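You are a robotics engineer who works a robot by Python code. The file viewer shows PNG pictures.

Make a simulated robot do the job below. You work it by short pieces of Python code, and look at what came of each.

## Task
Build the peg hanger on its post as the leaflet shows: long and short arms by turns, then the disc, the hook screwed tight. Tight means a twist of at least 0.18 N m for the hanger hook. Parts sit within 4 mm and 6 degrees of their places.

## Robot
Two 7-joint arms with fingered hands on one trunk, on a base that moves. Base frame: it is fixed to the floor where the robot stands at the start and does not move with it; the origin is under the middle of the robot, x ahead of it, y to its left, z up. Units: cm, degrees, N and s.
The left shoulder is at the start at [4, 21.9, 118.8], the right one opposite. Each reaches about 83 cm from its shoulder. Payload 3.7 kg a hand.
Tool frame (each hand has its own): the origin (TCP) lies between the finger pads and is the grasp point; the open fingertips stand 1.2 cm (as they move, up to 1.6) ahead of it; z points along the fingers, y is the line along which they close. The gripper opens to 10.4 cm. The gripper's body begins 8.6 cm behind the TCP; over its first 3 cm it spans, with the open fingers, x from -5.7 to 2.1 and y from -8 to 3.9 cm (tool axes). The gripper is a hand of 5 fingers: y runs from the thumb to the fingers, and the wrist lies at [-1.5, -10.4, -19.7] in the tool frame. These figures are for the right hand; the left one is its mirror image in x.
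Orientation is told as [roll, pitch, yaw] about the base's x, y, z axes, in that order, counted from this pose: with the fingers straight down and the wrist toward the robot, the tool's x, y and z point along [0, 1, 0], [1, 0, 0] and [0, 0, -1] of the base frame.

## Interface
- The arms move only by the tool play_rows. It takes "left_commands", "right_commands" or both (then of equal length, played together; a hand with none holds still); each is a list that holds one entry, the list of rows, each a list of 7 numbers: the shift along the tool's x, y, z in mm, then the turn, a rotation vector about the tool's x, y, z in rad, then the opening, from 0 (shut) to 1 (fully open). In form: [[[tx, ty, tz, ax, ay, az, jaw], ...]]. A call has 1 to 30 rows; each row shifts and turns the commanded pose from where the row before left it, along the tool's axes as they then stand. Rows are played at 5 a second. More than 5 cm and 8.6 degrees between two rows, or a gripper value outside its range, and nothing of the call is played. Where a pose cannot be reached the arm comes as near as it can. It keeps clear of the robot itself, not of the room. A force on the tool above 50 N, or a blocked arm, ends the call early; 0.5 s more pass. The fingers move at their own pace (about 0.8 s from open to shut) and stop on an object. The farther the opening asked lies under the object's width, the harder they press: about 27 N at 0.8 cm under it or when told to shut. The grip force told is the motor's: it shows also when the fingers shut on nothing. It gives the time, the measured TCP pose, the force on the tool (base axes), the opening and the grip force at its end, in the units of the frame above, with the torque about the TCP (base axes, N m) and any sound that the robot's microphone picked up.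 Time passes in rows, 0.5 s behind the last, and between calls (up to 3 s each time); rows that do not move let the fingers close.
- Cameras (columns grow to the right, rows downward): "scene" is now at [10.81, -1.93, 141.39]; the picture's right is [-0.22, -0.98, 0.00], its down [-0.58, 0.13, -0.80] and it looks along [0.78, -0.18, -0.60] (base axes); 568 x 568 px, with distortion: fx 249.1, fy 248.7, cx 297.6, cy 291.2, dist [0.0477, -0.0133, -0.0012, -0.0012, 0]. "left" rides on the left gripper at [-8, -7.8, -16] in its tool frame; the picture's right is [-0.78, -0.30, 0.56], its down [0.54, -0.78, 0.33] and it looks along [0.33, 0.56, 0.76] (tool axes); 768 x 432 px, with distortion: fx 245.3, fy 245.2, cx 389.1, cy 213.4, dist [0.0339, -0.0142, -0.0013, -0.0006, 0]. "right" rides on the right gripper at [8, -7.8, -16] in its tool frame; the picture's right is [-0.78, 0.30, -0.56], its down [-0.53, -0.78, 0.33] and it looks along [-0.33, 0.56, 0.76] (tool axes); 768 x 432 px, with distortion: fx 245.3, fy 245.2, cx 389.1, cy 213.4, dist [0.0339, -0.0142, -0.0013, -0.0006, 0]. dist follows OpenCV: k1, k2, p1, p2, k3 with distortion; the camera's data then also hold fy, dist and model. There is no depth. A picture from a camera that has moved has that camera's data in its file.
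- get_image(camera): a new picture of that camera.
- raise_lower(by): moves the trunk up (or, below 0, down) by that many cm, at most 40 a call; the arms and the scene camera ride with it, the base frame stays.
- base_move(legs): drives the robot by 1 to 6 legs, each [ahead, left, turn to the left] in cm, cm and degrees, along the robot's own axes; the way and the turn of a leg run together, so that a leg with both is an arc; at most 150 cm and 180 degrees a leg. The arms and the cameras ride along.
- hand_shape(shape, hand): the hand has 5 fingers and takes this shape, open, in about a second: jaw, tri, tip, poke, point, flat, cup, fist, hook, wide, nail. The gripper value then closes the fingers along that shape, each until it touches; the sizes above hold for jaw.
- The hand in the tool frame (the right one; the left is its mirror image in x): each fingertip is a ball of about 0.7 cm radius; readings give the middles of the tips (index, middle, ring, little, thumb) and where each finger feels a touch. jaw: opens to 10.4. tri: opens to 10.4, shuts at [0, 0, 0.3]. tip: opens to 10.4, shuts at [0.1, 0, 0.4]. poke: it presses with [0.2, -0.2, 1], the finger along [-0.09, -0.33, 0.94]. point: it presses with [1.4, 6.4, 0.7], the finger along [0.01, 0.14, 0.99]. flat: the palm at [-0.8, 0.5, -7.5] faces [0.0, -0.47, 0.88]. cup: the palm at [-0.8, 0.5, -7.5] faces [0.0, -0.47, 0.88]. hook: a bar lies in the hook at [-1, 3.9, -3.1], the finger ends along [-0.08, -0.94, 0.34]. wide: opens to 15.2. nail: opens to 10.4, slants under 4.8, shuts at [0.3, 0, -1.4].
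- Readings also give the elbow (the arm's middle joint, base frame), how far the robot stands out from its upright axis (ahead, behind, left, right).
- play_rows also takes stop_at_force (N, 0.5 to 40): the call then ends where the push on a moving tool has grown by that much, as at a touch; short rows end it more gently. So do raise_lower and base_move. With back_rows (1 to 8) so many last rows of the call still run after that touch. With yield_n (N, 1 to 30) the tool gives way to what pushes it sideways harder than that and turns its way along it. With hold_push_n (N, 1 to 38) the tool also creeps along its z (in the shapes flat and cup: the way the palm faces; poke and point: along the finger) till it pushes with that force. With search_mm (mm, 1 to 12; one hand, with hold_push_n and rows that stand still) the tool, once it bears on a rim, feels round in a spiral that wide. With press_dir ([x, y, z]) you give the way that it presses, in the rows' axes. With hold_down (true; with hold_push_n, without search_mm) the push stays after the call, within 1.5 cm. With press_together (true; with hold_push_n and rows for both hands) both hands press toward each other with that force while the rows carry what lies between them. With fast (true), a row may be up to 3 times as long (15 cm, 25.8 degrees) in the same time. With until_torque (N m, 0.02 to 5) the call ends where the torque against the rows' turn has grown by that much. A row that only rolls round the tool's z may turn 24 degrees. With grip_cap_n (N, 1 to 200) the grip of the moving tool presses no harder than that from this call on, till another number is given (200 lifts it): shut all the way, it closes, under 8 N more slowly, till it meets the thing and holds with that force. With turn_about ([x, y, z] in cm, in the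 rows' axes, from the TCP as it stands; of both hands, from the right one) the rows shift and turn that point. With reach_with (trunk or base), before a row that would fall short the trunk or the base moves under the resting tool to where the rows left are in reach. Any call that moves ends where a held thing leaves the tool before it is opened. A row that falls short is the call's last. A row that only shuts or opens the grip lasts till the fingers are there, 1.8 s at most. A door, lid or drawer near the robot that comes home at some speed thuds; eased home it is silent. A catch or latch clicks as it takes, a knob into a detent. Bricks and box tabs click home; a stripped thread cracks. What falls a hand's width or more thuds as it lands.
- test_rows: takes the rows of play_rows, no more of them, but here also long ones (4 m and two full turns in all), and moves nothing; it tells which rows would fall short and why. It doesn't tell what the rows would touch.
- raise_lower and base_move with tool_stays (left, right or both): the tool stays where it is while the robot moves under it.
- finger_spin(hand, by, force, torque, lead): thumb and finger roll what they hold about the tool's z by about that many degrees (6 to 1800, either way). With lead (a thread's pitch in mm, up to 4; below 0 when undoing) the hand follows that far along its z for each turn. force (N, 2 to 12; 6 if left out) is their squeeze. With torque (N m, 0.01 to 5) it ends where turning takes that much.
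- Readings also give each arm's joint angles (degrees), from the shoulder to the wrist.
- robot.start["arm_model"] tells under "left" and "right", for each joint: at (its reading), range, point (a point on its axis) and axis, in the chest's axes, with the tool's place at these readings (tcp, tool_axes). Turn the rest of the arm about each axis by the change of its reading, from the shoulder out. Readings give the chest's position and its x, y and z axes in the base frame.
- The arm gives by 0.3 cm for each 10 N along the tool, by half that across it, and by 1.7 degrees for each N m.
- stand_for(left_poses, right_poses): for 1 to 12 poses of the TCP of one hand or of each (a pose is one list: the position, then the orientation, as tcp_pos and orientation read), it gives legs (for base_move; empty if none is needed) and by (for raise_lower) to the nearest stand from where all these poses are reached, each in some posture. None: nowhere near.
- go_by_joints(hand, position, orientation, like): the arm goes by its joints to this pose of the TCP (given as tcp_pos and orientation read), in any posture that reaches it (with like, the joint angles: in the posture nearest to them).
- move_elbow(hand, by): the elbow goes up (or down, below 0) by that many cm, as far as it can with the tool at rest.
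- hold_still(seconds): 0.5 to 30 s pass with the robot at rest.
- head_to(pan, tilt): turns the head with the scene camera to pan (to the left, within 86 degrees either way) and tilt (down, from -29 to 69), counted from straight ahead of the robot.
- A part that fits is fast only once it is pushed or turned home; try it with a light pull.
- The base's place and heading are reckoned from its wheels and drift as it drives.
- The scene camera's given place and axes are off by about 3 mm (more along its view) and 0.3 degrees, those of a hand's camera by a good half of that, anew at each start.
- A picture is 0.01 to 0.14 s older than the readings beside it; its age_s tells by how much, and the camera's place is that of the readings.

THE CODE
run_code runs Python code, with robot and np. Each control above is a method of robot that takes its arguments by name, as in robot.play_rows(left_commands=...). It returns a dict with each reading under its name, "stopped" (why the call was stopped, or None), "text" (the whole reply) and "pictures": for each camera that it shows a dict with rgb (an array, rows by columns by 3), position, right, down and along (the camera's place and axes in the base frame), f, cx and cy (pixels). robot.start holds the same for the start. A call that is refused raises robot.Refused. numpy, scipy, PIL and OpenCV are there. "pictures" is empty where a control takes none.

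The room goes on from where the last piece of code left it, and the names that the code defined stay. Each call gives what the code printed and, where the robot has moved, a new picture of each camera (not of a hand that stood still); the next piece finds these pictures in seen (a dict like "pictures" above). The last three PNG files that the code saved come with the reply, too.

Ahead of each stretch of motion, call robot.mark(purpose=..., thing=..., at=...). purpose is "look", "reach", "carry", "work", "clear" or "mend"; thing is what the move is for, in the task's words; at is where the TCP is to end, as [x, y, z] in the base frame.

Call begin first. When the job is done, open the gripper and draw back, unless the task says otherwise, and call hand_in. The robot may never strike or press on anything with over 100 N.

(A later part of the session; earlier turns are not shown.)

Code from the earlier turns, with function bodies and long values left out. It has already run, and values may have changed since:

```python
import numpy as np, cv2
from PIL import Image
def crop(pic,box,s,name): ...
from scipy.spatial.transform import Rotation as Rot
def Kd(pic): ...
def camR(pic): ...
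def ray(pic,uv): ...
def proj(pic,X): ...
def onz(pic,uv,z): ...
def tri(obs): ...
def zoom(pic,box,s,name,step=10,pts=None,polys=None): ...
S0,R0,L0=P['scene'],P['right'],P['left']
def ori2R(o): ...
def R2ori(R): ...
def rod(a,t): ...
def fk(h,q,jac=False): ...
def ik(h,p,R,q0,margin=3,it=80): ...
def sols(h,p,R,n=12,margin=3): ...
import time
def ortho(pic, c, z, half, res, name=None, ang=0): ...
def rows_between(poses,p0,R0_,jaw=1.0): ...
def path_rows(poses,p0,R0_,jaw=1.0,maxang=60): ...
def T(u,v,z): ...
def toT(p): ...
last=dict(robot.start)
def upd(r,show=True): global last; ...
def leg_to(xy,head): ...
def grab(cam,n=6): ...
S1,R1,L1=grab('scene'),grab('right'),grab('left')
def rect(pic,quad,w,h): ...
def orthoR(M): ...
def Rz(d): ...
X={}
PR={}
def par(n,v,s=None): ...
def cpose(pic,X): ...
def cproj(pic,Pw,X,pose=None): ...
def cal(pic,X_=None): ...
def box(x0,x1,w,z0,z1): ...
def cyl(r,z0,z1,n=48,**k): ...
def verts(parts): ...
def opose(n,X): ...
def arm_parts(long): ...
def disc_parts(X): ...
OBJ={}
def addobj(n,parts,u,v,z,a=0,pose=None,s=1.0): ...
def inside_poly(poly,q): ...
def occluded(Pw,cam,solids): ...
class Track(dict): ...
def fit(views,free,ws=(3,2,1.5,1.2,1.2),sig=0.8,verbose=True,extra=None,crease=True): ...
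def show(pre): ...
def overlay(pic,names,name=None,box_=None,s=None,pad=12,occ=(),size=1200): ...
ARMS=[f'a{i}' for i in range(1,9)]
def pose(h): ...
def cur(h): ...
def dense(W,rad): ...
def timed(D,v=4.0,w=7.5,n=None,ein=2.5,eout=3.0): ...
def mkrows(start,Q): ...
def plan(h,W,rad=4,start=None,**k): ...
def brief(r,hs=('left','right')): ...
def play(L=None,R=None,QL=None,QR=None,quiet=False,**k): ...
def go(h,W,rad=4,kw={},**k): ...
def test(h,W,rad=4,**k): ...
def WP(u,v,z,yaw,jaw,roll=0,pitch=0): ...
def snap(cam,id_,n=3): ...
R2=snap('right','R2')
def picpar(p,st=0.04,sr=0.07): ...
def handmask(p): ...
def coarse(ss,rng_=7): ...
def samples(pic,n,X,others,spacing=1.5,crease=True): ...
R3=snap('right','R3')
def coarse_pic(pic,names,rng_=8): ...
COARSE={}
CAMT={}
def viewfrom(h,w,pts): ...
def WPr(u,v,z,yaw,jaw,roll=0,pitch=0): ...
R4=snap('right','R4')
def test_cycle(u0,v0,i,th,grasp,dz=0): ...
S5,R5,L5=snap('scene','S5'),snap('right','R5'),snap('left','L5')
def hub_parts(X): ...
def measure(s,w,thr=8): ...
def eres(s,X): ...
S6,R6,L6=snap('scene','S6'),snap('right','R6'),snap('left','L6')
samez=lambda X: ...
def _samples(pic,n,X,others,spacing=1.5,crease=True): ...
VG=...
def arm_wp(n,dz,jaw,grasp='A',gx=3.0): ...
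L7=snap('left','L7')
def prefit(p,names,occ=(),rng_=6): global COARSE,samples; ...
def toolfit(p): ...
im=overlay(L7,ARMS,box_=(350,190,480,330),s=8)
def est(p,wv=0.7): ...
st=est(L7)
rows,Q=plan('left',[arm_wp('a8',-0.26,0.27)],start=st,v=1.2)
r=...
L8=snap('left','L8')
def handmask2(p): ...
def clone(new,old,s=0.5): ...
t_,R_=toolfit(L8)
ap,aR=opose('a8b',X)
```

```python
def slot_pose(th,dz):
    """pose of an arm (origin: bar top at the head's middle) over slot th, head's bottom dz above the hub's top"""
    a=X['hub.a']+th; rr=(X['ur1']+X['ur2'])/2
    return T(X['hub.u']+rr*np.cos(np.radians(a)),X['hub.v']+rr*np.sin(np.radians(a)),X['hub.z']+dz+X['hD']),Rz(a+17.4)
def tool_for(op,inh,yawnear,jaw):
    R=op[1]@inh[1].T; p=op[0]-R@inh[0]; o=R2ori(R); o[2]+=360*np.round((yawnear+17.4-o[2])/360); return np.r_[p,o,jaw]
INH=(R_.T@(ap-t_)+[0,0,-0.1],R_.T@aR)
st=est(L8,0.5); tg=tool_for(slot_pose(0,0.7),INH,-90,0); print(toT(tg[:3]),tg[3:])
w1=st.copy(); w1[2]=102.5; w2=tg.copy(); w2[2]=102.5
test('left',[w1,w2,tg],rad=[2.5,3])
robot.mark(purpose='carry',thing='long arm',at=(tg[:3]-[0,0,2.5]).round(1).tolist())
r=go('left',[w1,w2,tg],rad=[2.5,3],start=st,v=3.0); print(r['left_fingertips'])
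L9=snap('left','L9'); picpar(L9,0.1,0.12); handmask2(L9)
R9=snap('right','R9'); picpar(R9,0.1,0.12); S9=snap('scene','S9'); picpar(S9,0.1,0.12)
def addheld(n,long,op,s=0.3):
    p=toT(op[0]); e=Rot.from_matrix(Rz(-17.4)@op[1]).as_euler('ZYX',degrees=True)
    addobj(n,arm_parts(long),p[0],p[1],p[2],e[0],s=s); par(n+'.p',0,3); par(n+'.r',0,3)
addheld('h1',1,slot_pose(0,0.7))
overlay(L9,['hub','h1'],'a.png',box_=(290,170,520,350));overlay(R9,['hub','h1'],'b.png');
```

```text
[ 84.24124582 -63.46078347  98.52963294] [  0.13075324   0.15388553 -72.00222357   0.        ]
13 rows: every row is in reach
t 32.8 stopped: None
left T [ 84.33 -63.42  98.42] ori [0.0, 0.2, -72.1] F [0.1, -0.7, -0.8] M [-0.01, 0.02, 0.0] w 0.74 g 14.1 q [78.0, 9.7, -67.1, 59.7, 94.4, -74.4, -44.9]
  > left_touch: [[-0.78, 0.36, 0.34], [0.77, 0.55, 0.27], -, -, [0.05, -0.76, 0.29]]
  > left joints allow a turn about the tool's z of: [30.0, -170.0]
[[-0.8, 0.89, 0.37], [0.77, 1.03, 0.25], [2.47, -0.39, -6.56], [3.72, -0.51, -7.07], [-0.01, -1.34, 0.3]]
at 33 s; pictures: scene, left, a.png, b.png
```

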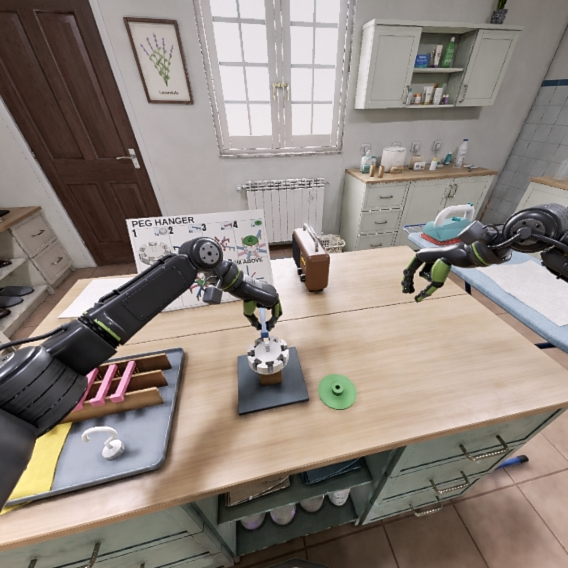

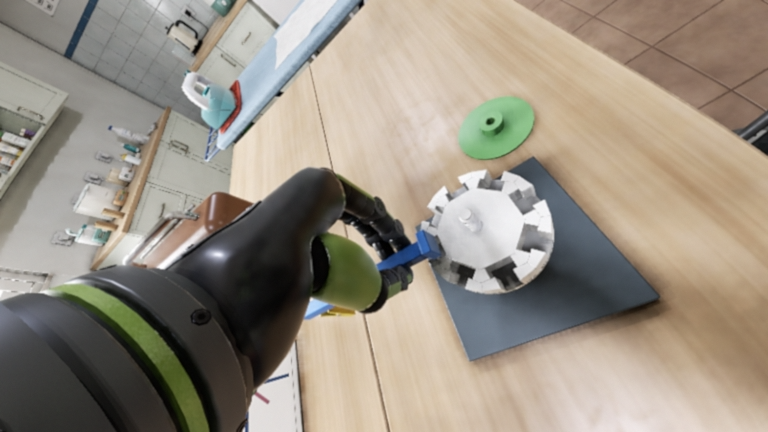

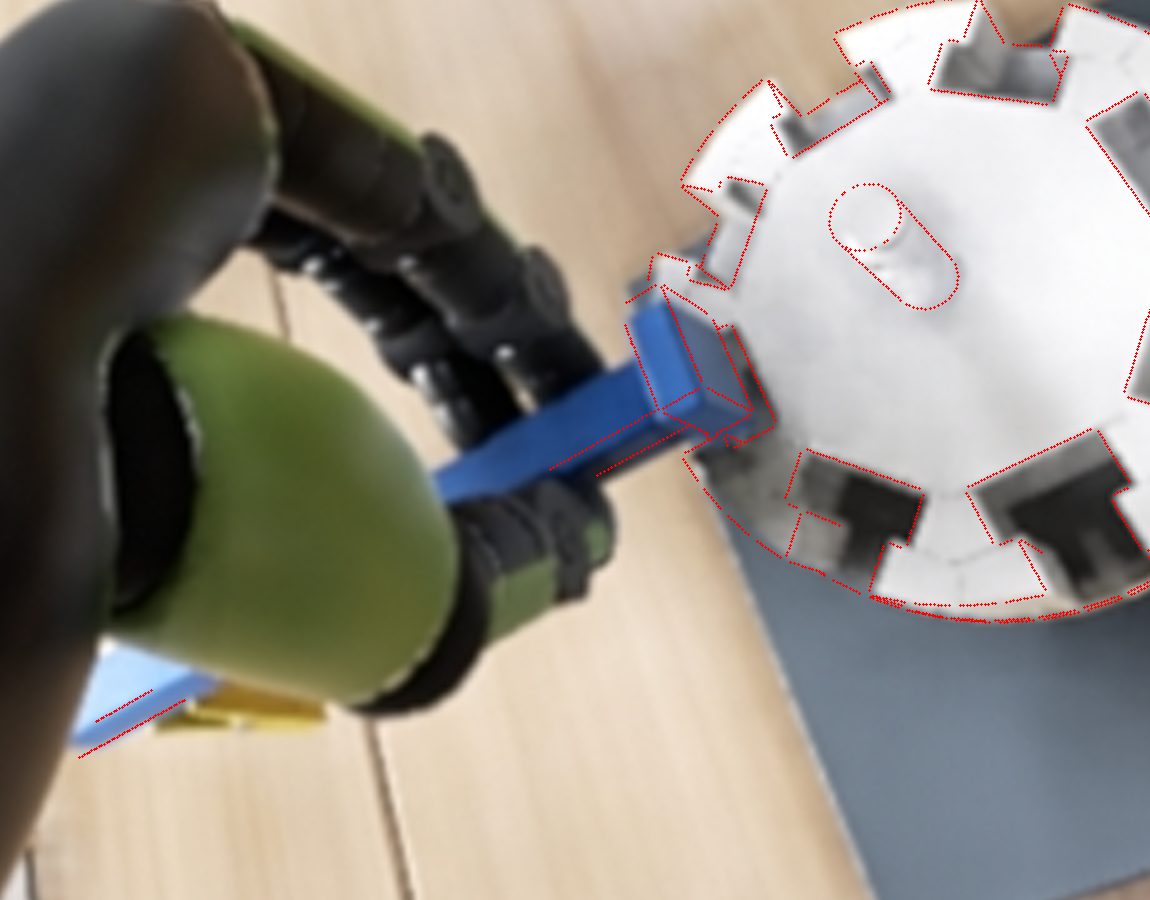

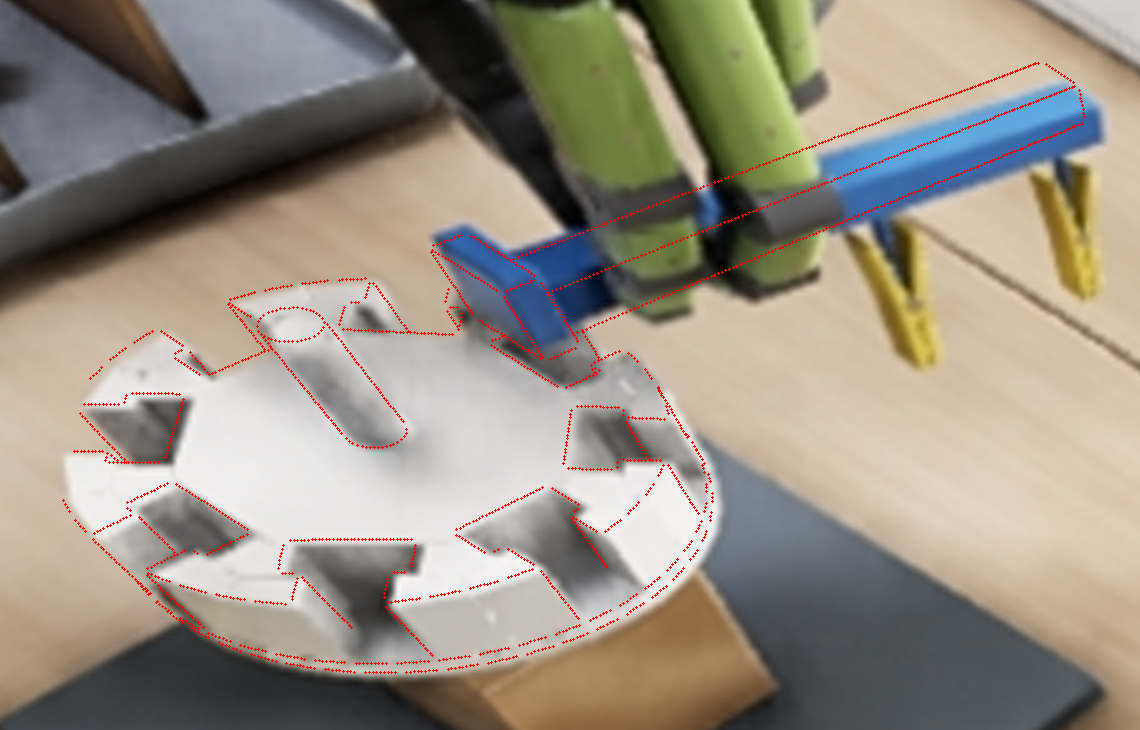

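```python
def othermask(p,h='left',tp=None):
    t_,R_=tp or p['tools'][h]; tips=np.array(last[h+'_fingertips']); m=np.zeros(p['rgb'].shape[:2],np.uint8); c=cpose(p,X)[0]
    for i in (0,1,4):
        s=1 if i<4 else -1; a=tips[i]
        for k in np.linspace(0,1,20):
            q=a+k*np.array([0,s*2.4,-4.5]); Pw=R_@q+t_; rr=0.85+0.4*k
            ang=np.linspace(0,2*np.pi,14); d=(Pw-c)/np.linalg.norm(Pw-c); e1=np.cross(d,[0,0.01,1]); e1/=np.linalg.norm(e1); e2=np.cross(d,e1)
            cv2.fillPoly(m,[cproj(p,Pw+rr*(np.outer(np.cos(ang),e1)+np.outer(np.sin(ang),e2)),X).round().astype(np.int32)],1)
    p['mask']=m>0
def handmask3(p):
    m=np.zeros(p['rgb'].shape[:2],np.uint8)
    f=(lambda P_:P_) if p['cam']=='left' else (lambda P_:[(2*389.1-u,v) for u,v in P_])
    cv2.fillPoly(m,[np.array(f([(0,280),(150,262),(300,162),(338,166),(385,192),(405,220),(413,240),(400,246),(378,260),(382,271),(400,264),(412,264),(415,284),(408,294),(388,303),(372,316),(345,313),(312,300),(303,320),(270,380),(250,395),(245,432),(0,432)]),np.int32)],1)
    p['mask']=m>0
handmask3(L9); othermask(R9); othermask(S9)
for p in (L9,R9,S9): print(prefit(p,['hub'],['h1'],4),end=' ')
X['h1.z']+=0.15; X['h1.v']+=0.1; X['h1.a']-=2; X['h1.p']=1
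def rel_slot(n,th):
    p,R=opose(n,X); sp,sR=slot_pose(th,0); d=sR.T@(p-sp); e=Rot.from_matrix(sR.T@R).as_euler('ZYX',degrees=True)
    b=sR.T@(p+R@[0,0,-X['hD']]-sp)+[0,0,X['hD']]
    print(f'{n}: head bottom radial {b[0]:.3f} side {b[1]:.3f} above {b[2]:.3f}; yaw {e[0]:.2f} pitch {e[1]:.2f} roll {e[2]:.2f}'); return b,e
V=[(p,['hub','h1']) for p in (L9,R9,S9)]
fit(V,lambda k:k.split('.')[0] in('h1','L9','R9','S9'),ws=(3,2.5,2,1.5,1.2,1.2)); show(['h1','L9','R9']); rel_slot('h1',0)
overlay(L9,['hub','h1'],'a.png',box_=(290,170,520,350));overlay(R9,['hub','h1'],'b.png');overlay(S9,['hub','h1'],'c.png');
```

```text
[1.5 0. ] [2. 1.] [-0.5  0.5] left L9 692 mad 0.18 | right R9 728 mad 0.15 | scene S9 277 mad 0.16 | 
h1.u=81.59(0.01) h1.v=-63.08(0.01) h1.z=98.78(0.02) h1.a=-4.54(0.13) h1.p=0.99(0.16) h1.r=2.34(0.79)
L9.tx=0.04(0.03) L9.rx=0.02(0.10) L9.ty=0.02(0.03) L9.ry=-0.02(0.10) L9.tz=0.19(0.02) L9.rz=0.05(0.06)
R9.tx=-0.04(0.06) R9.rx=0.06(0.08) R9.ty=0.04(0.05) R9.ry=0.08(0.09) R9.tz=0.05(0.06) R9.rz=-0.01(0.07)
h1: head bottom radial 0.056 side 0.297 above 0.847; yaw -3.50 pitch 0.99 roll 2.34
at 33 s; pictures: a.png, b.png, c.png
```

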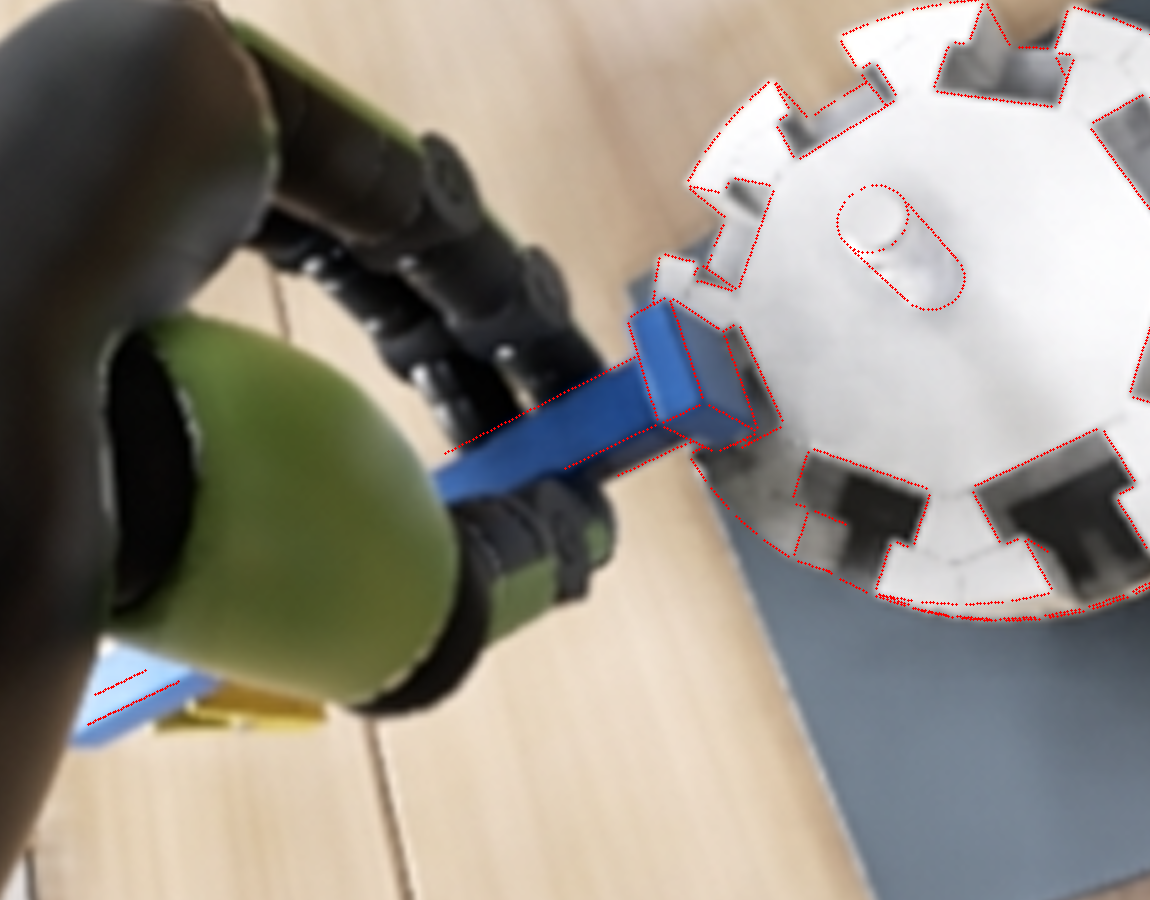

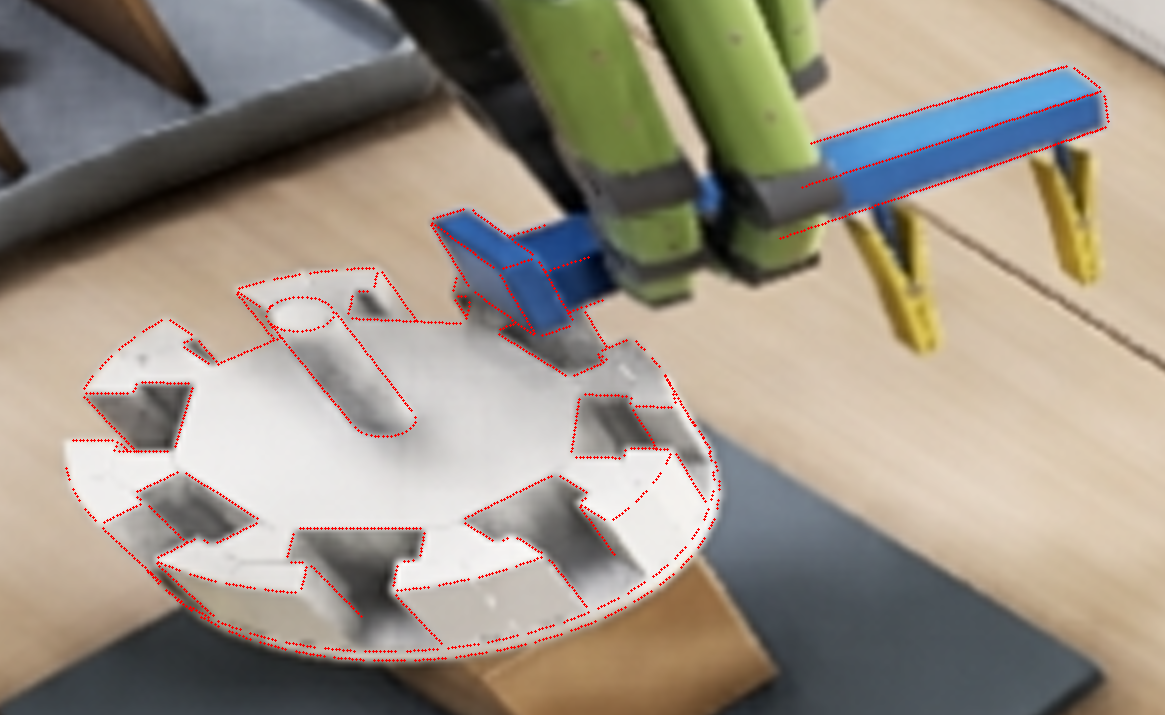

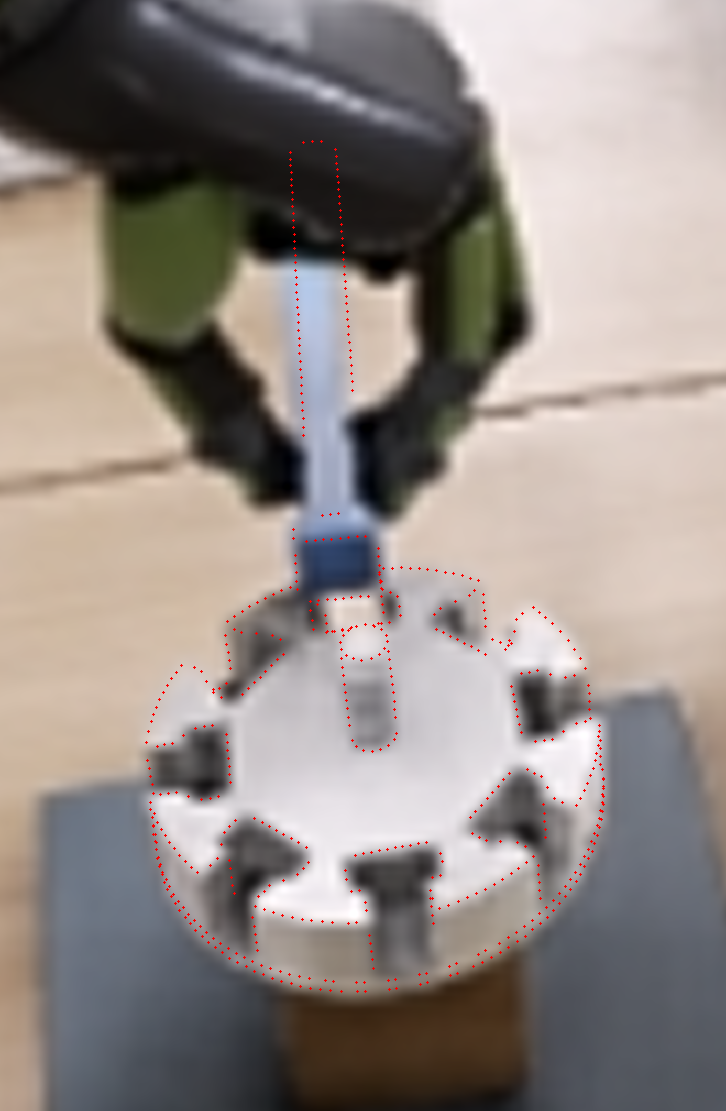

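```python
def othermask(p,h='left',tp=None,tips=None):
    t_,R_=tp or p['tools'][h]; tips=np.array(last[h+'_fingertips']) if tips is None else tips; m=np.zeros(p['rgb'].shape[:2],np.uint8); c=cpose(p,X)[0]
    sx=1 if h=='left' else -1; balls=[]
    for i in (0,1,4):
        s=1 if i<4 else -1
        for k in np.linspace(0,1,14): balls.append((tips[i]+k*np.array([0,s*2.6,-4.2]),0.8+0.5*k))
        for k in np.linspace(0,1,8): balls.append((tips[i]+np.array([0,s*2.6,-4.2])+k*np.array([0,0,-4]),1.4))
    for i in (2,3):
        for k in np.linspace(0,1,6): balls.append((tips[i]+k*np.array([0,3.8,0.8]),1.0))
    for k in np.linspace(0,1,12): balls.append((np.array([1.5*sx,-1,-10.])+k*np.array([0,-9.4,-9.7]),4.3))
    balls.append((np.array([-8*sx,-7.8,-17.]),3))
    for q,rr in balls:
        Pw=R_@q+t_; ang=np.linspace(0,2*np.pi,14); d=(Pw-c)/np.linalg.norm(Pw-c); e1=np.cross(d,[0,0.01,1]); e1/=np.linalg.norm(e1); e2=np.cross(d,e1)
        Pc=Pw+rr*(np.outer(np.cos(ang),e1)+np.outer(np.sin(ang),e2)); Xc=(Pc-c)@cpose(p,X)[1]
        if (Xc[:,2]>3).all() and ((Xc[:,0]**2+Xc[:,1]**2)/Xc[:,2]**2<4).all(): cv2.fillPoly(m,[cproj(p,Pc,X).round().astype(np.int32)],1)
    p['mask']=m>0
def gscore(ss):
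    tot=0
    for s in ss:
        pic=s['pic']
        if not len(s['I']): continue
        if '_g' not in pic:
            f=cv2.GaussianBlur(pic['rgb'].astype(np.float32),(0,0),0.8); pic['_g']=(cv2.Sobel(f,-1,1,0)/8,cv2.Sobel(f,-1,0,1)/8)
        t,R=OBJ[s['n']]['pose'](X,pic); Vw=verts(OBJ[s['n']]['parts'](X))@R.T+t
        if '_cp' not in s: s['_cp']=cpose(pic,X)
        q=cproj(pic,Vw[s['I']]+(Vw[s['J']]-Vw[s['I']])*s['F'][:,None],X,s['_cp']).astype(np.float32); tg=s['tg']
        gx=cv2.remap(pic['_g'][0],q[None,:,0],q[None,:,1],cv2.INTER_LINEAR)[0];gy=cv2.remap(pic['_g'][1],q[None,:,0],q[None,:,1],cv2.INTER_LINEAR)[0]
        tot+=np.sqrt(np.linalg.norm(gx*tg[:,1:]-gy*tg[:,:1],axis=1)).sum()
    return tot
from scipy.optimize import differential_evolution
def gsearch(n,pics,others,rg,seed=0):
    ss=[_samples(p,n,X,others) for p in pics]; ks=[n+'.'+k for k in rg]; x0=np.array([X[k] for k in ks]); w=np.array(list(rg.values()))
    def f(x):
        for k,v in zip(ks,x): X[k]=v
        return -gscore(ss)
    f0=f(x0); r=differential_evolution(f,list(zip(x0-w,x0+w)),seed=seed,popsize=12,maxiter=45,tol=1e-4,polish=False,x0=x0); f(r.x); return round(-f0),round(-r.fun)
othermask(R9); othermask(S9)
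t=time.time()
for sd in range(3):
    print(gsearch('h1',(L9,R9,S9),['hub','h1'],dict(u=.3,v=.4,z=.4,a=4,p=4,r=6),sd),end=' '); rel_slot('h1',0)
print(time.time()-t)
fit(V,lambda k:k.split('.')[0] in('h1','L9','R9','S9'),ws=(1.5,1.2,1.2)); show(['h1','L9','R9']); rel_slot('h1',0)
overlay(L9,['hub','h1'],'a.png',box_=(290,170,520,350));overlay(R9,['hub','h1'],'b.png');
```

```text
(1964, 2031) h1: head bottom radial 0.055 side 0.276 above 0.880; yaw -1.85 pitch 2.36 roll 2.64
(2139, 2140) h1: head bottom radial 0.041 side 0.273 above 0.892; yaw -1.75 pitch 2.48 roll 2.75
(2141, 2141) h1: head bottom radial 0.048 side 0.268 above 0.883; yaw -1.75 pitch 2.45 roll 2.51
15.071783304214478
left L9 722 mad 0.17 | right R9 715 mad 0.14 | scene S9 284 mad 0.17 | 
h1.u=81.60(0.01) h1.v=-63.10(0.01) h1.z=98.80(0.02) h1.a=-2.92(0.10) h1.p=2.35(0.14) h1.r=2.39(0.67)
L9.tx=0.04(0.03) L9.rx=0.02(0.10) L9.ty=0.02(0.03) L9.ry=-0.02(0.10) L9.tz=0.19(0.02) L9.rz=0.03(0.06)
R9.tx=-0.03(0.06) R9.rx=0.06(0.08) R9.ty=0.04(0.05) R9.ry=0.09(0.09) R9.tz=0.04(0.06) R9.rz=0.01(0.07)
h1: head bottom radial 0.034 side 0.274 above 0.868; yaw -1.82 pitch 2.35 roll 2.39
at 33 s; pictures: a.png, b.png
```

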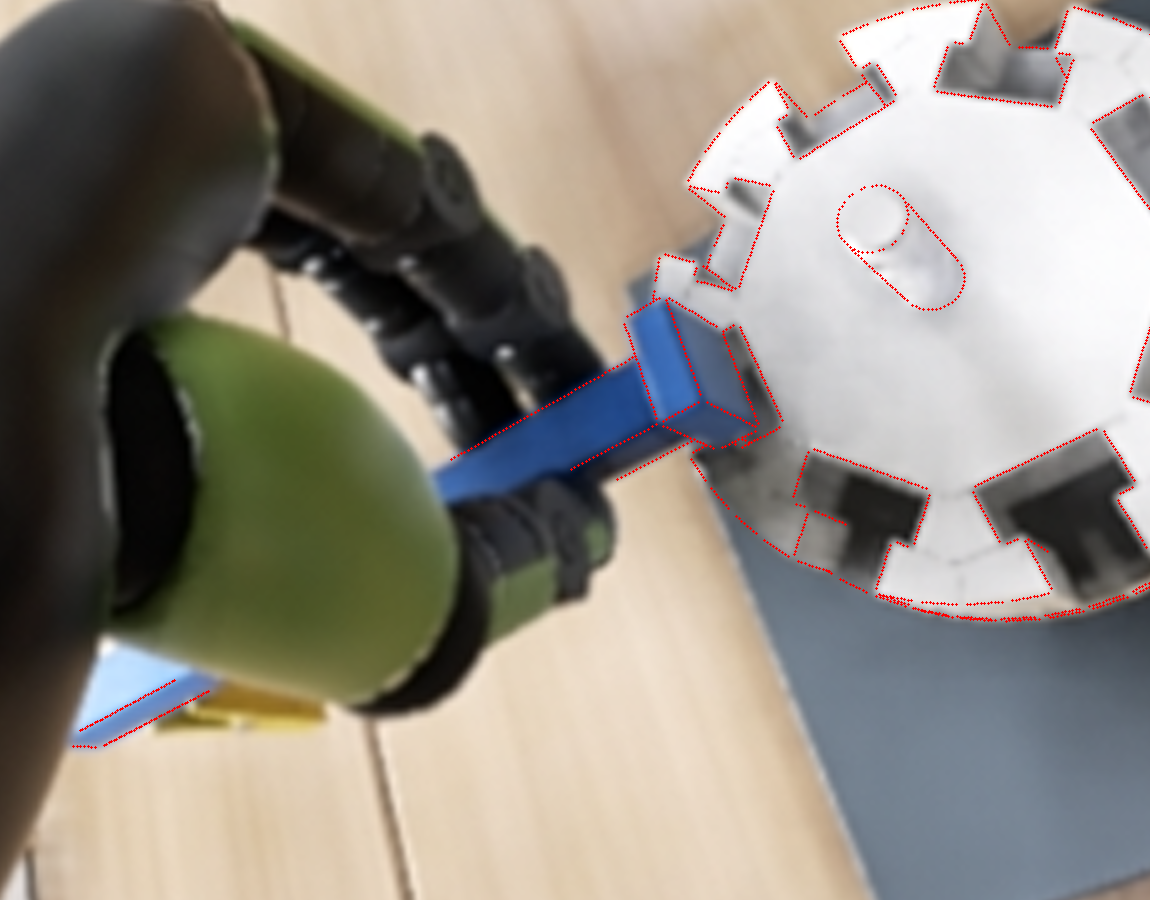

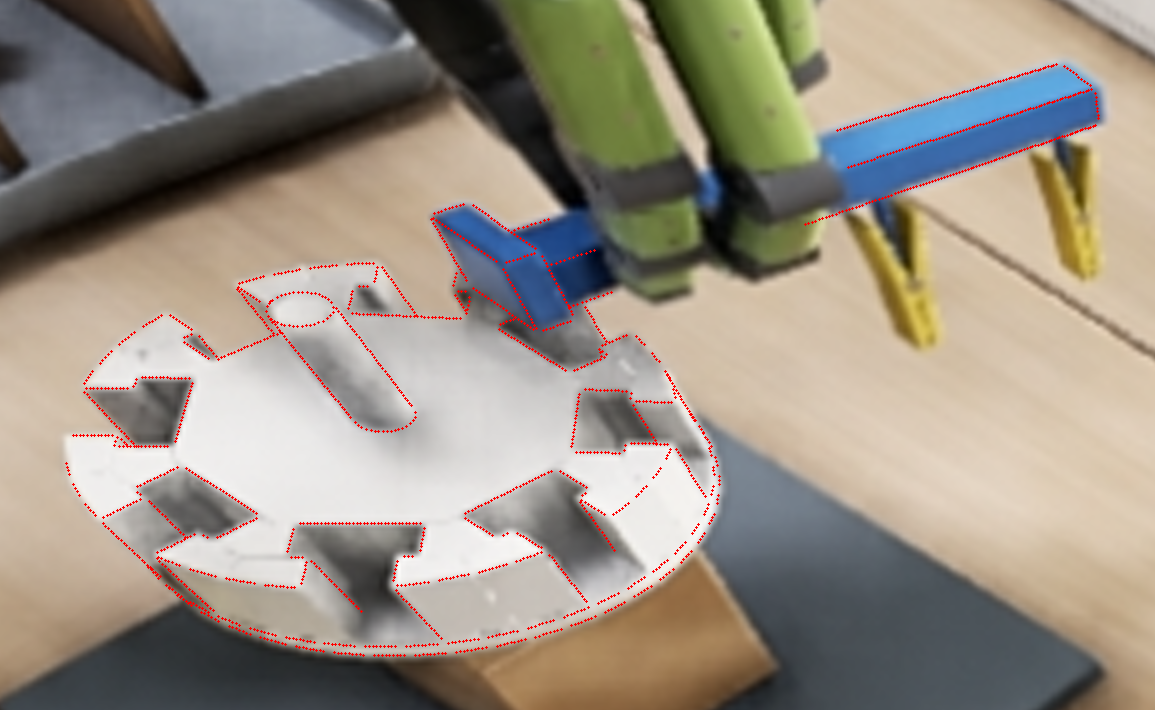

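```python
def inhand(n,st):
    p,R=opose(n,X); Rt=ori2R(st[3:6]); return Rt.T@(p-st[:3]),Rt.T@R
def look_held(n,th,tag,others=(),rg=dict(u=.3,v=.3,z=.4,a=3,p=3,r=5),cams=('left','right','scene'),draw=True,nimg=3):
    ps=[]
    for c in cams:
        p=snap(c,c[0].upper()+tag,nimg); picpar(p,0.1,0.12)
        handmask3(p) if c=='left' else othermask(p)
        prefit(p,['hub']+list(others),[n],4); ps.append(p)
    if rg: print(gsearch(n,ps,['hub',n]+list(others),rg),gsearch(n,ps,['hub',n]+list(others),{k:v/2 for k,v in rg.items()},1))
    for k in 'uvza': PR[f'{n}.{k}']=(X[f'{n}.{k}'],1 if k!='a' else 5)
    ids=[p['id'] for p in ps]
    fit([(p,['hub',n],others) for p in ps],lambda k:k.split('.')[0] in [n]+ids,ws=(1.5,1.2,1.2)); rel_slot(n,th)
    if draw:
        for p,f in zip(ps,('a.png','b.png','c.png')): overlay(p,['hub',n],f,occ=others,size=1000)
    return ps
def setheld(n,op):
    p=toT(op[0]); e=Rot.from_matrix(Rz(-17.4)@op[1]).as_euler('ZYX',degrees=True)
    X[n+'.u'],X[n+'.v'],X[n+'.z']=p; X[n+'.a']=e[0]+360*np.round((X[n+'.a']-e[0])/360); X[n+'.p']=e[1]; X[n+'.r']=e[2]
def opose(n,X):
    R=Rz(X[n+'.a']+17.4)@Rot.from_euler('YX',[X.get(n+'.p',0),X.get(n+'.r',0)],degrees=True).as_matrix()
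    return T(X[n+'.u'],X[n+'.v'],X[n+'.z']),R
st=est(L9); INH=inhand('h1',st); print(INH[0].round(2))
tg=tool_for(slot_pose(0,0.2),INH,-90,0)
r=go('left',[tg],start=st,n=3)
setheld('h1',slot_pose(0,0.2))
ps=look_held('h1',0,'10')
```

```text
[-2.74 -0.3  -0.22]
t 33.9 stopped: None
left T [ 84.23 -63.57  98.05] ori [2.1, -2.2, -70.4] F [0.6, -0.1, -0.8] M [0.01, -0.01, 0.03] w 0.74 g 14.0 q [75.9, 12.2, -66.7, 64.8, 92.7, -70.3, -42.5]
  > left_touch: [[-0.74, 0.41, 0.39], [0.8, 0.47, 0.39], -, -, [-0.07, -0.82, 0.3]]
  > left joints allow a turn about the tool's z of: [40.0, -170.0]
(2059, 2105) (2115, 2115)
left L10 774 mad 0.18 | right R10 719 mad 0.13 | scene S10 286 mad 0.18 | 
h1: head bottom radial -0.064 side -0.017 above 0.273; yaw -0.06 pitch 0.22 roll 0.09
at 34 s; pictures: scene, left, a.png, b.png, c.png
```

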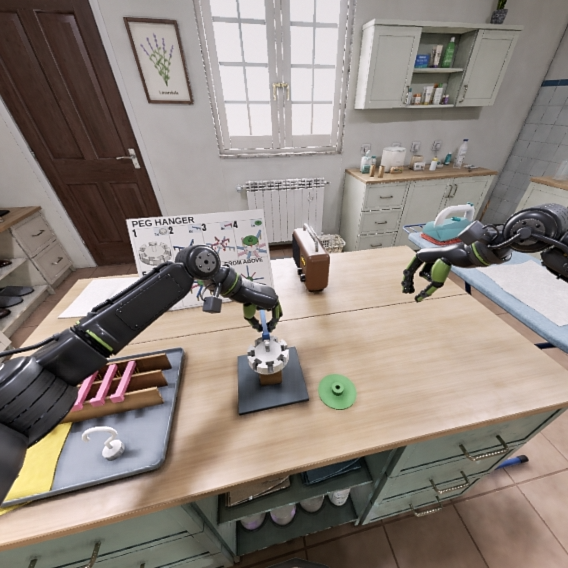

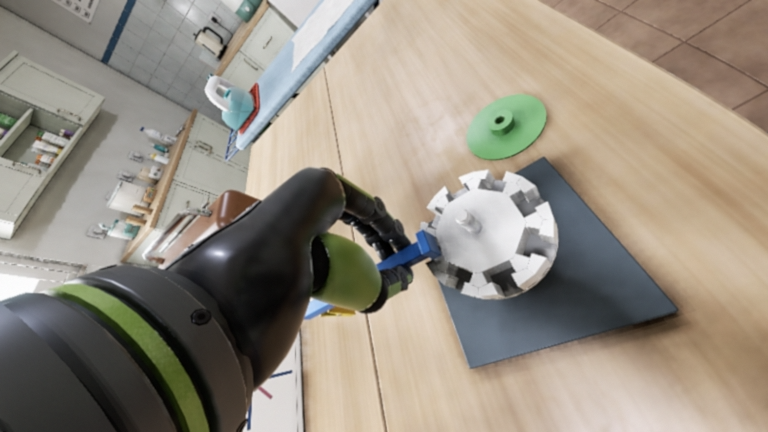

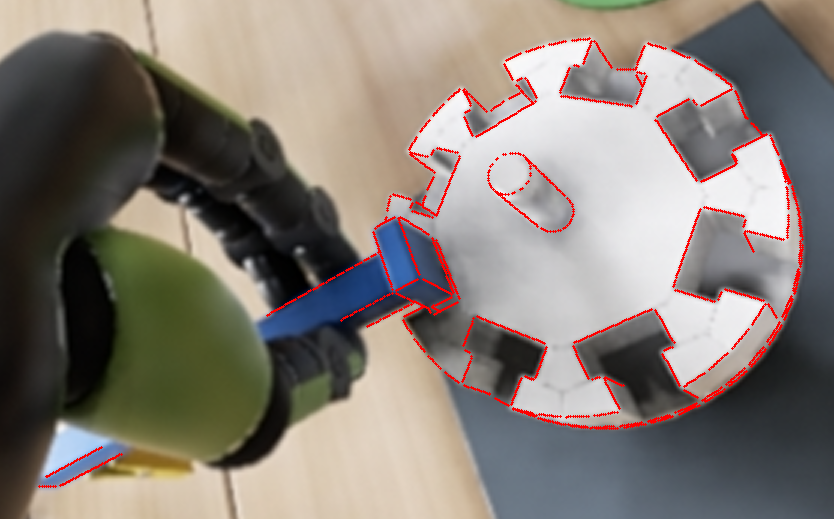

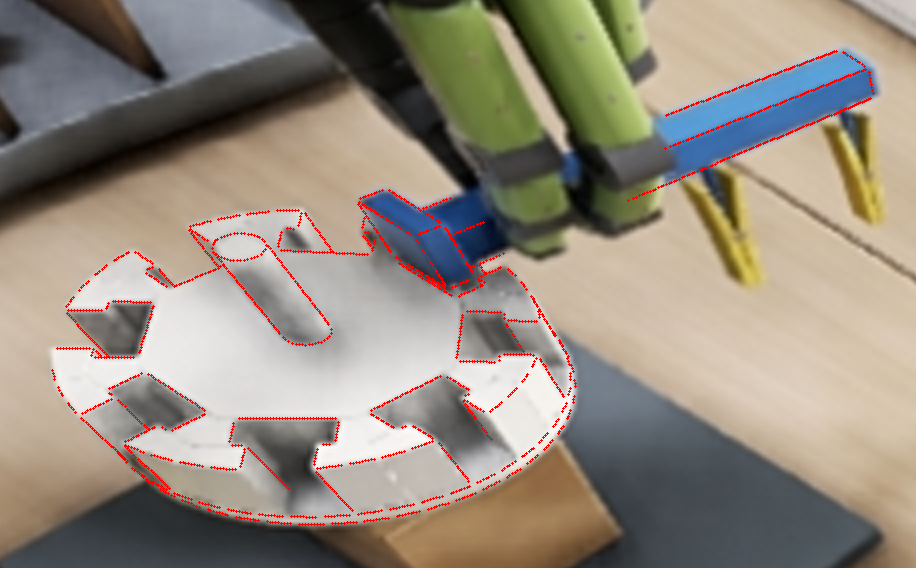

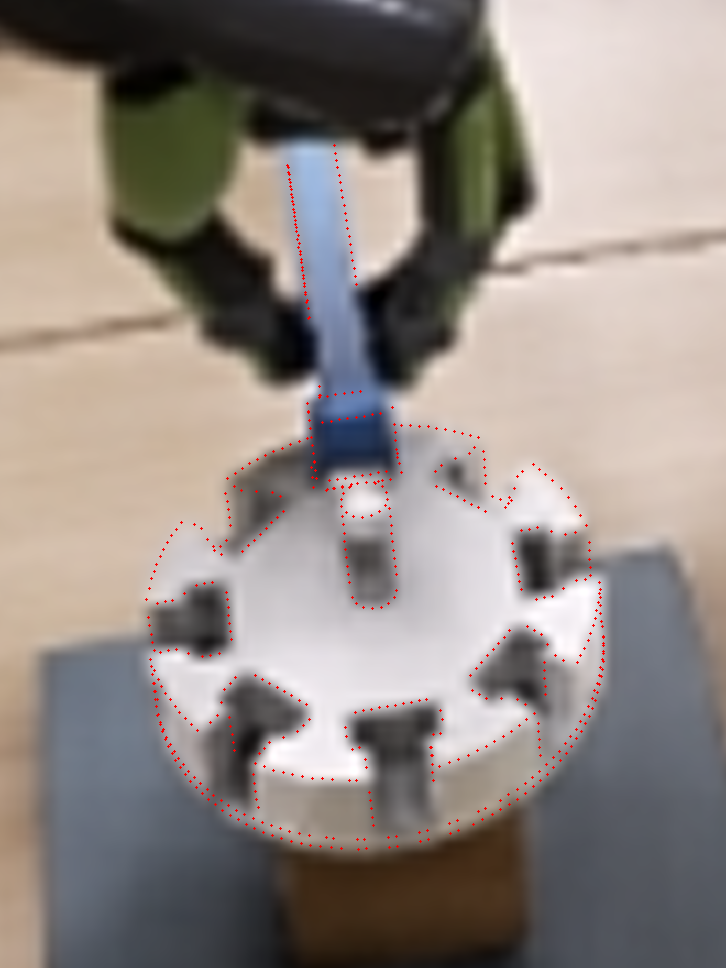

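```python
def insert(n,th,pL,yawnear,dzs,force=3.5,jaw=0,off=(0,0),**kw):
    st=est(pL); inh=inhand(n,st); Q=[]
    for dz in dzs:
        p,R=slot_pose(th,dz); Q.append(tool_for((p+R@[off[0],off[1],0],R),inh,yawnear,jaw))
    Q=np.array(Q); r=play(L=mkrows(st,Q),QL=Q,stop_at_force=force,**kw)
    print('tcp z now',r['left_tcp_pos'][2],'seated would be',round(tool_for(slot_pose(th,-1.8),inh,yawnear,0)[2],2)); return r
robot.mark(purpose='work',thing='long arm',at=tool_for(slot_pose(0,-1.8),INH,-90,0)[:3].round(1).tolist())
r=insert('h1',0,ps[0],-90,[0.17,0.0,-0.2,-0.45,-0.8,-1.15,-1.45,-1.65,-1.8,-1.92])
```

```text
t 35.5 stopped: stopped in row 5 (left hand): the force on the tool changed by as much as was asked; the commanded pose now lies on the row's line, as far along as the tool got
left T [ 84.25 -63.63  97.56] ori [2.3, -2.3, -70.4] F [0.2, 0.1, 1.0] M [-0.02, 0.01, 0.0] w 0.7 g 19.1 q [76.8, 12.5, -68.7, 64.7, 94.2, -68.9, -42.8]
  > left_touch: [[-0.82, 0.43, 0.36], [0.84, 0.4, 0.27], -, -, [-0.11, -0.77, 0.22]]
  > left joints allow a turn about the tool's z of: [40.0, -170.0]
  > stopped in row 5 (left hand): the force on the tool changed by as much as was asked; the commanded pose now lies on the row's line, as far along as the tool got
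tcp z now 97.56 seated would be 96.08
at 35 s; pictures: scene, left
```

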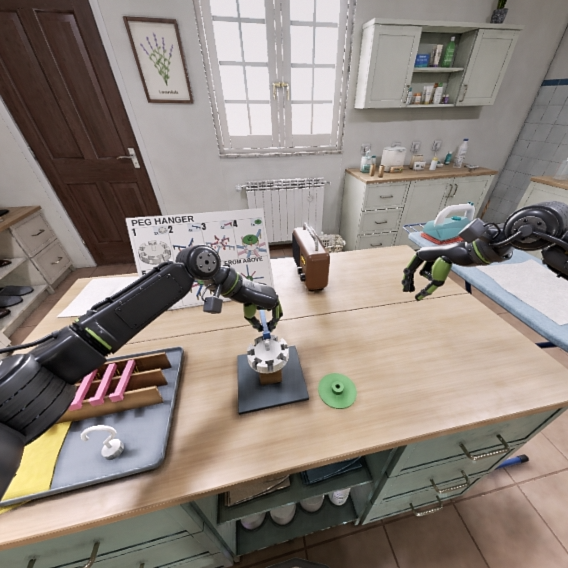

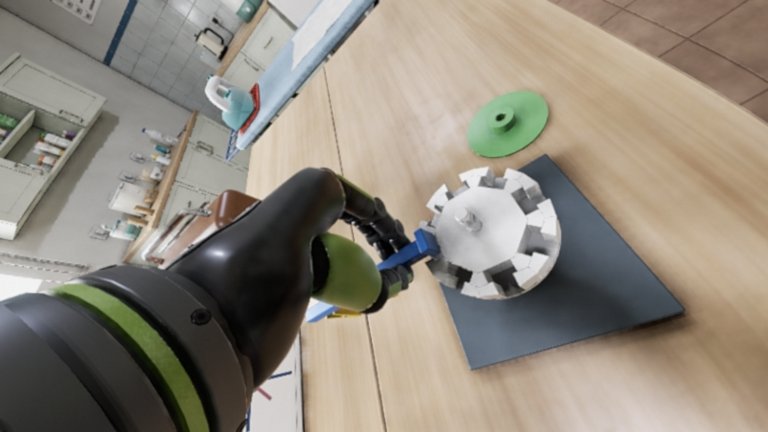

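```python
setheld('h1',slot_pose(0,0.0)); X['h1.p']=2
ps=look_held('h1',0,'11',rg=dict(u=.3,v=.3,z=.4,a=3,p=5,r=6))
print(inhand('h1',est(ps[0]))[0])
overlay(ps[0],['hub','h1'],'a.png',box_=(395,205,465,290));overlay(ps[1],['hub','h1'],'b.png',box_=(70,80,160,140)); zoom(ps[0],(395,205,465,290),14,'c.png',step=0)
```

```text
(1806, 2144) (2179, 2179)
left L11 809 mad 0.19 | right R11 703 mad 0.14 | scene S11 275 mad 0.15 | 
h1: head bottom radial -0.007 side -0.213 above 0.062; yaw 1.34 pitch 3.04 roll -0.09
[-2.74843797 -0.18051068 -0.39966793]
at 35 s; pictures: a.png, b.png, c.png
```

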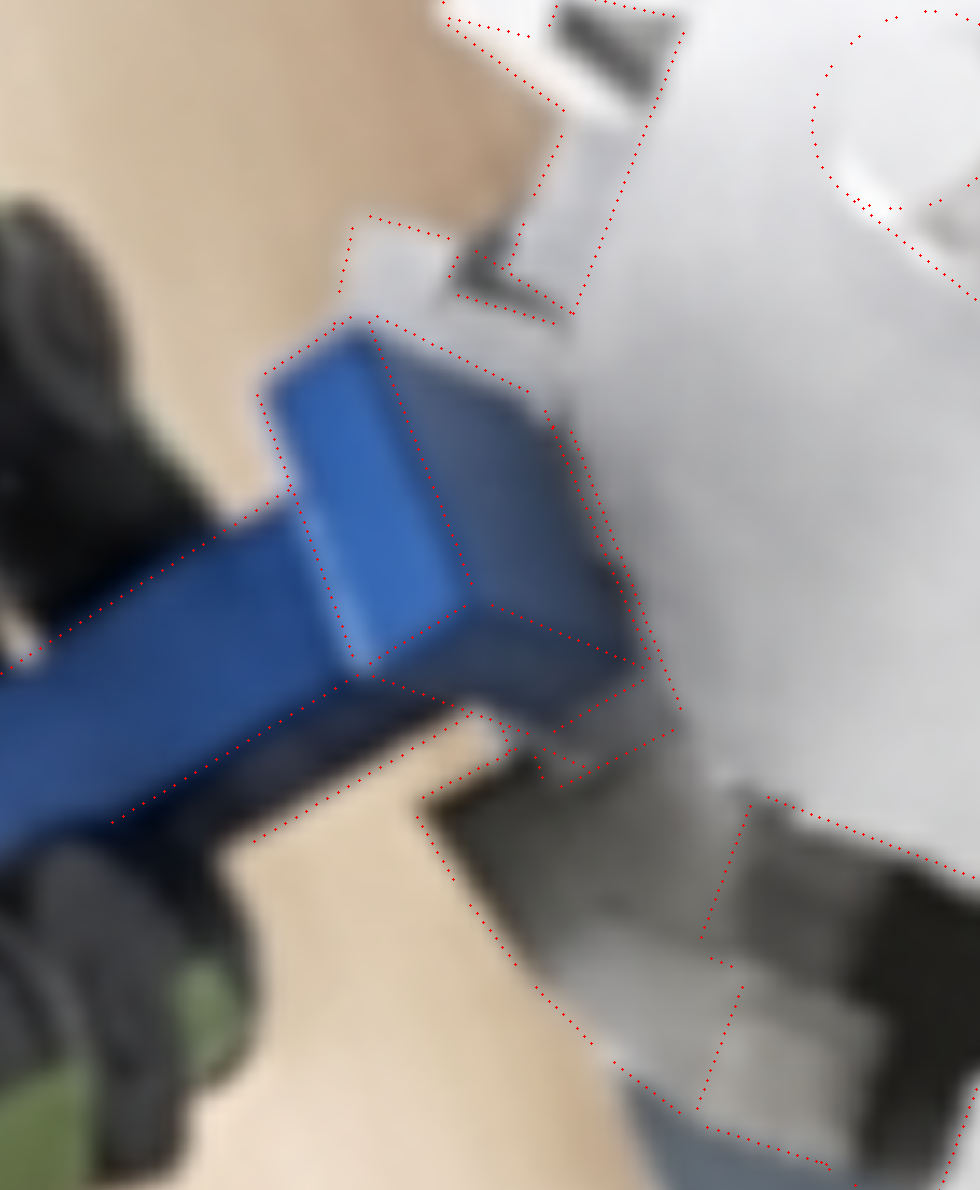

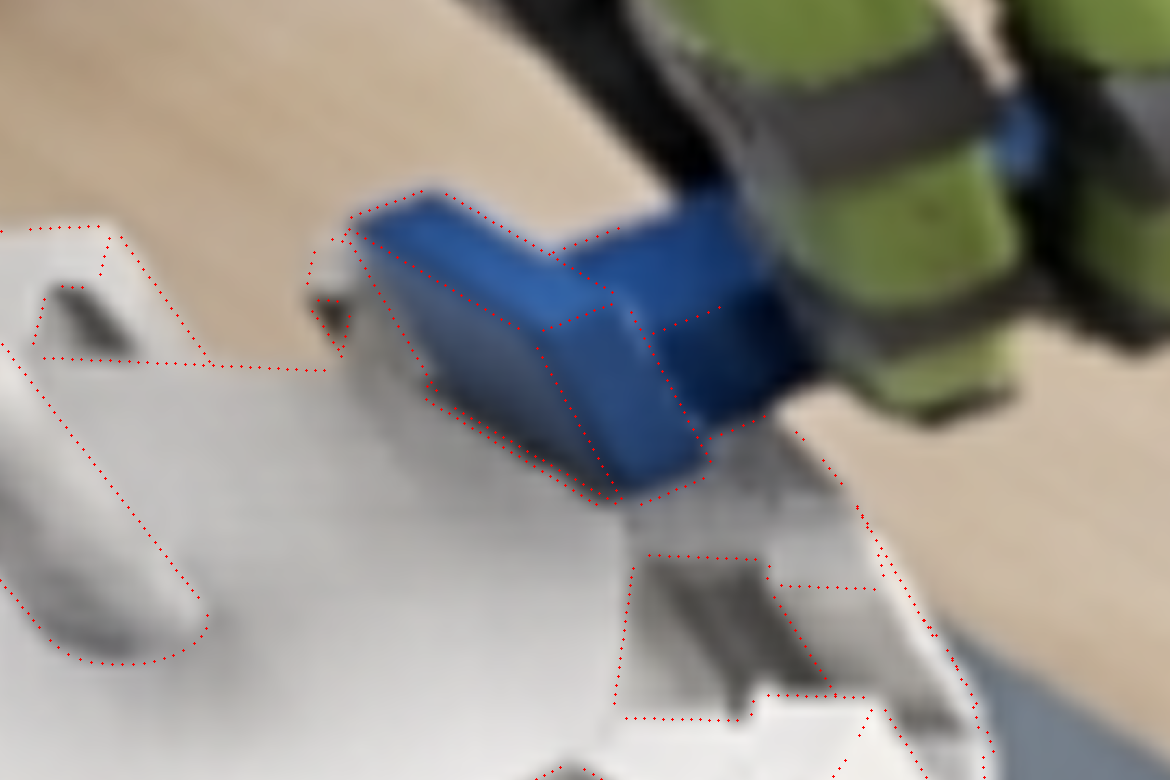

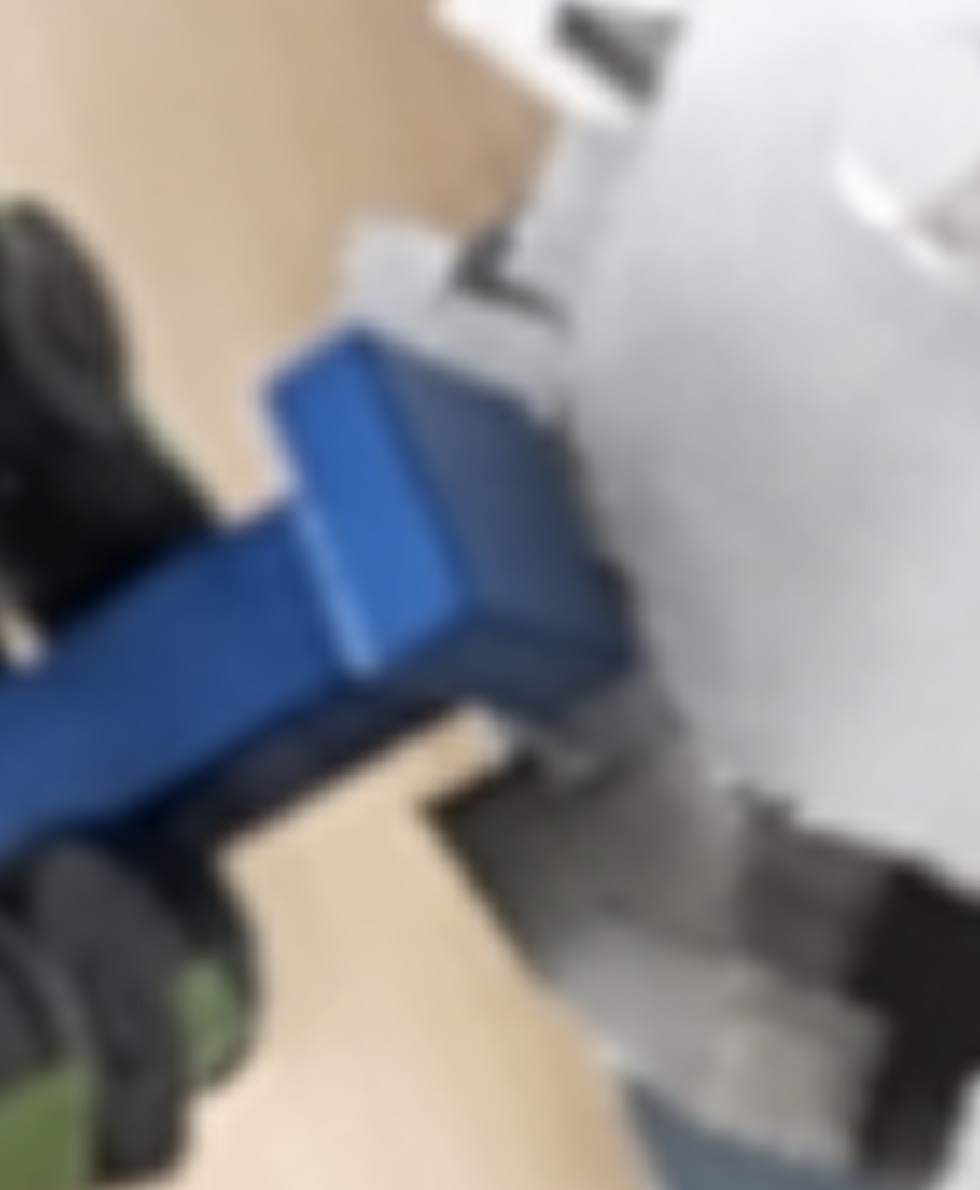

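```python
def nudge(n,th,pL,yawnear,dz,pitch=0,off=(0,0),nrows=3,jaw=0,**kw):
    st=est(pL); inh=inhand(n,st); p,R=slot_pose(th,dz); pb=p+R@[off[0],off[1],-X['hD']]
    R2=R@Rot.from_euler('y',pitch,degrees=True).as_matrix(); op=(pb+R2@[0,0,X['hD']],R2)
    r=go('left',[tool_for(op,inh,yawnear,jaw)],start=st,n=nrows,kw=kw); setheld(n,op); return r
r=nudge('h1',0,ps[0],-90,0.05,pitch=1.5,nrows=4)
ps=look_held('h1',0,'12',rg=dict(u=.2,v=.25,z=.3,a=2,p=3,r=4),draw=False)
print(inhand('h1',est(ps[0]))[0])
overlay(ps[0],['hub','h1'],'a.png',box_=(395,205,465,290),size=800);overlay(ps[1],['hub','h1'],'b.png',box_=(70,80,160,140),size=900);
```

```text
t 36.6 stopped: None
left T [ 84.27 -63.62  97.71] ori [4.1, -2.6, -71.5] F [-0.6, 0.1, -0.8] M [0.02, 0.02, 0.0] w 0.89 g 14.0 q [76.5, 13.4, -68.6, 66.7, 93.5, -68.1, -43.4]
  > left_touch: [[-0.83, 0.54, 0.44], [0.94, 0.46, 0.35], -, -, [-0.1, -0.68, 0.19]]
  > left joints allow a turn about the tool's z of: [40.0, -170.0]
(1642, 2208) (2230, 2233)
left L12 828 mad 0.17 | right R12 702 mad 0.15 | scene S12 275 mad 0.15 | 
h1: head bottom radial -0.052 side -0.207 above 0.022; yaw 2.11 pitch 0.27 roll -0.37
[-2.76076625 -0.11640894 -0.34114887]
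at 37 s; pictures: scene, a.png, b.png
```

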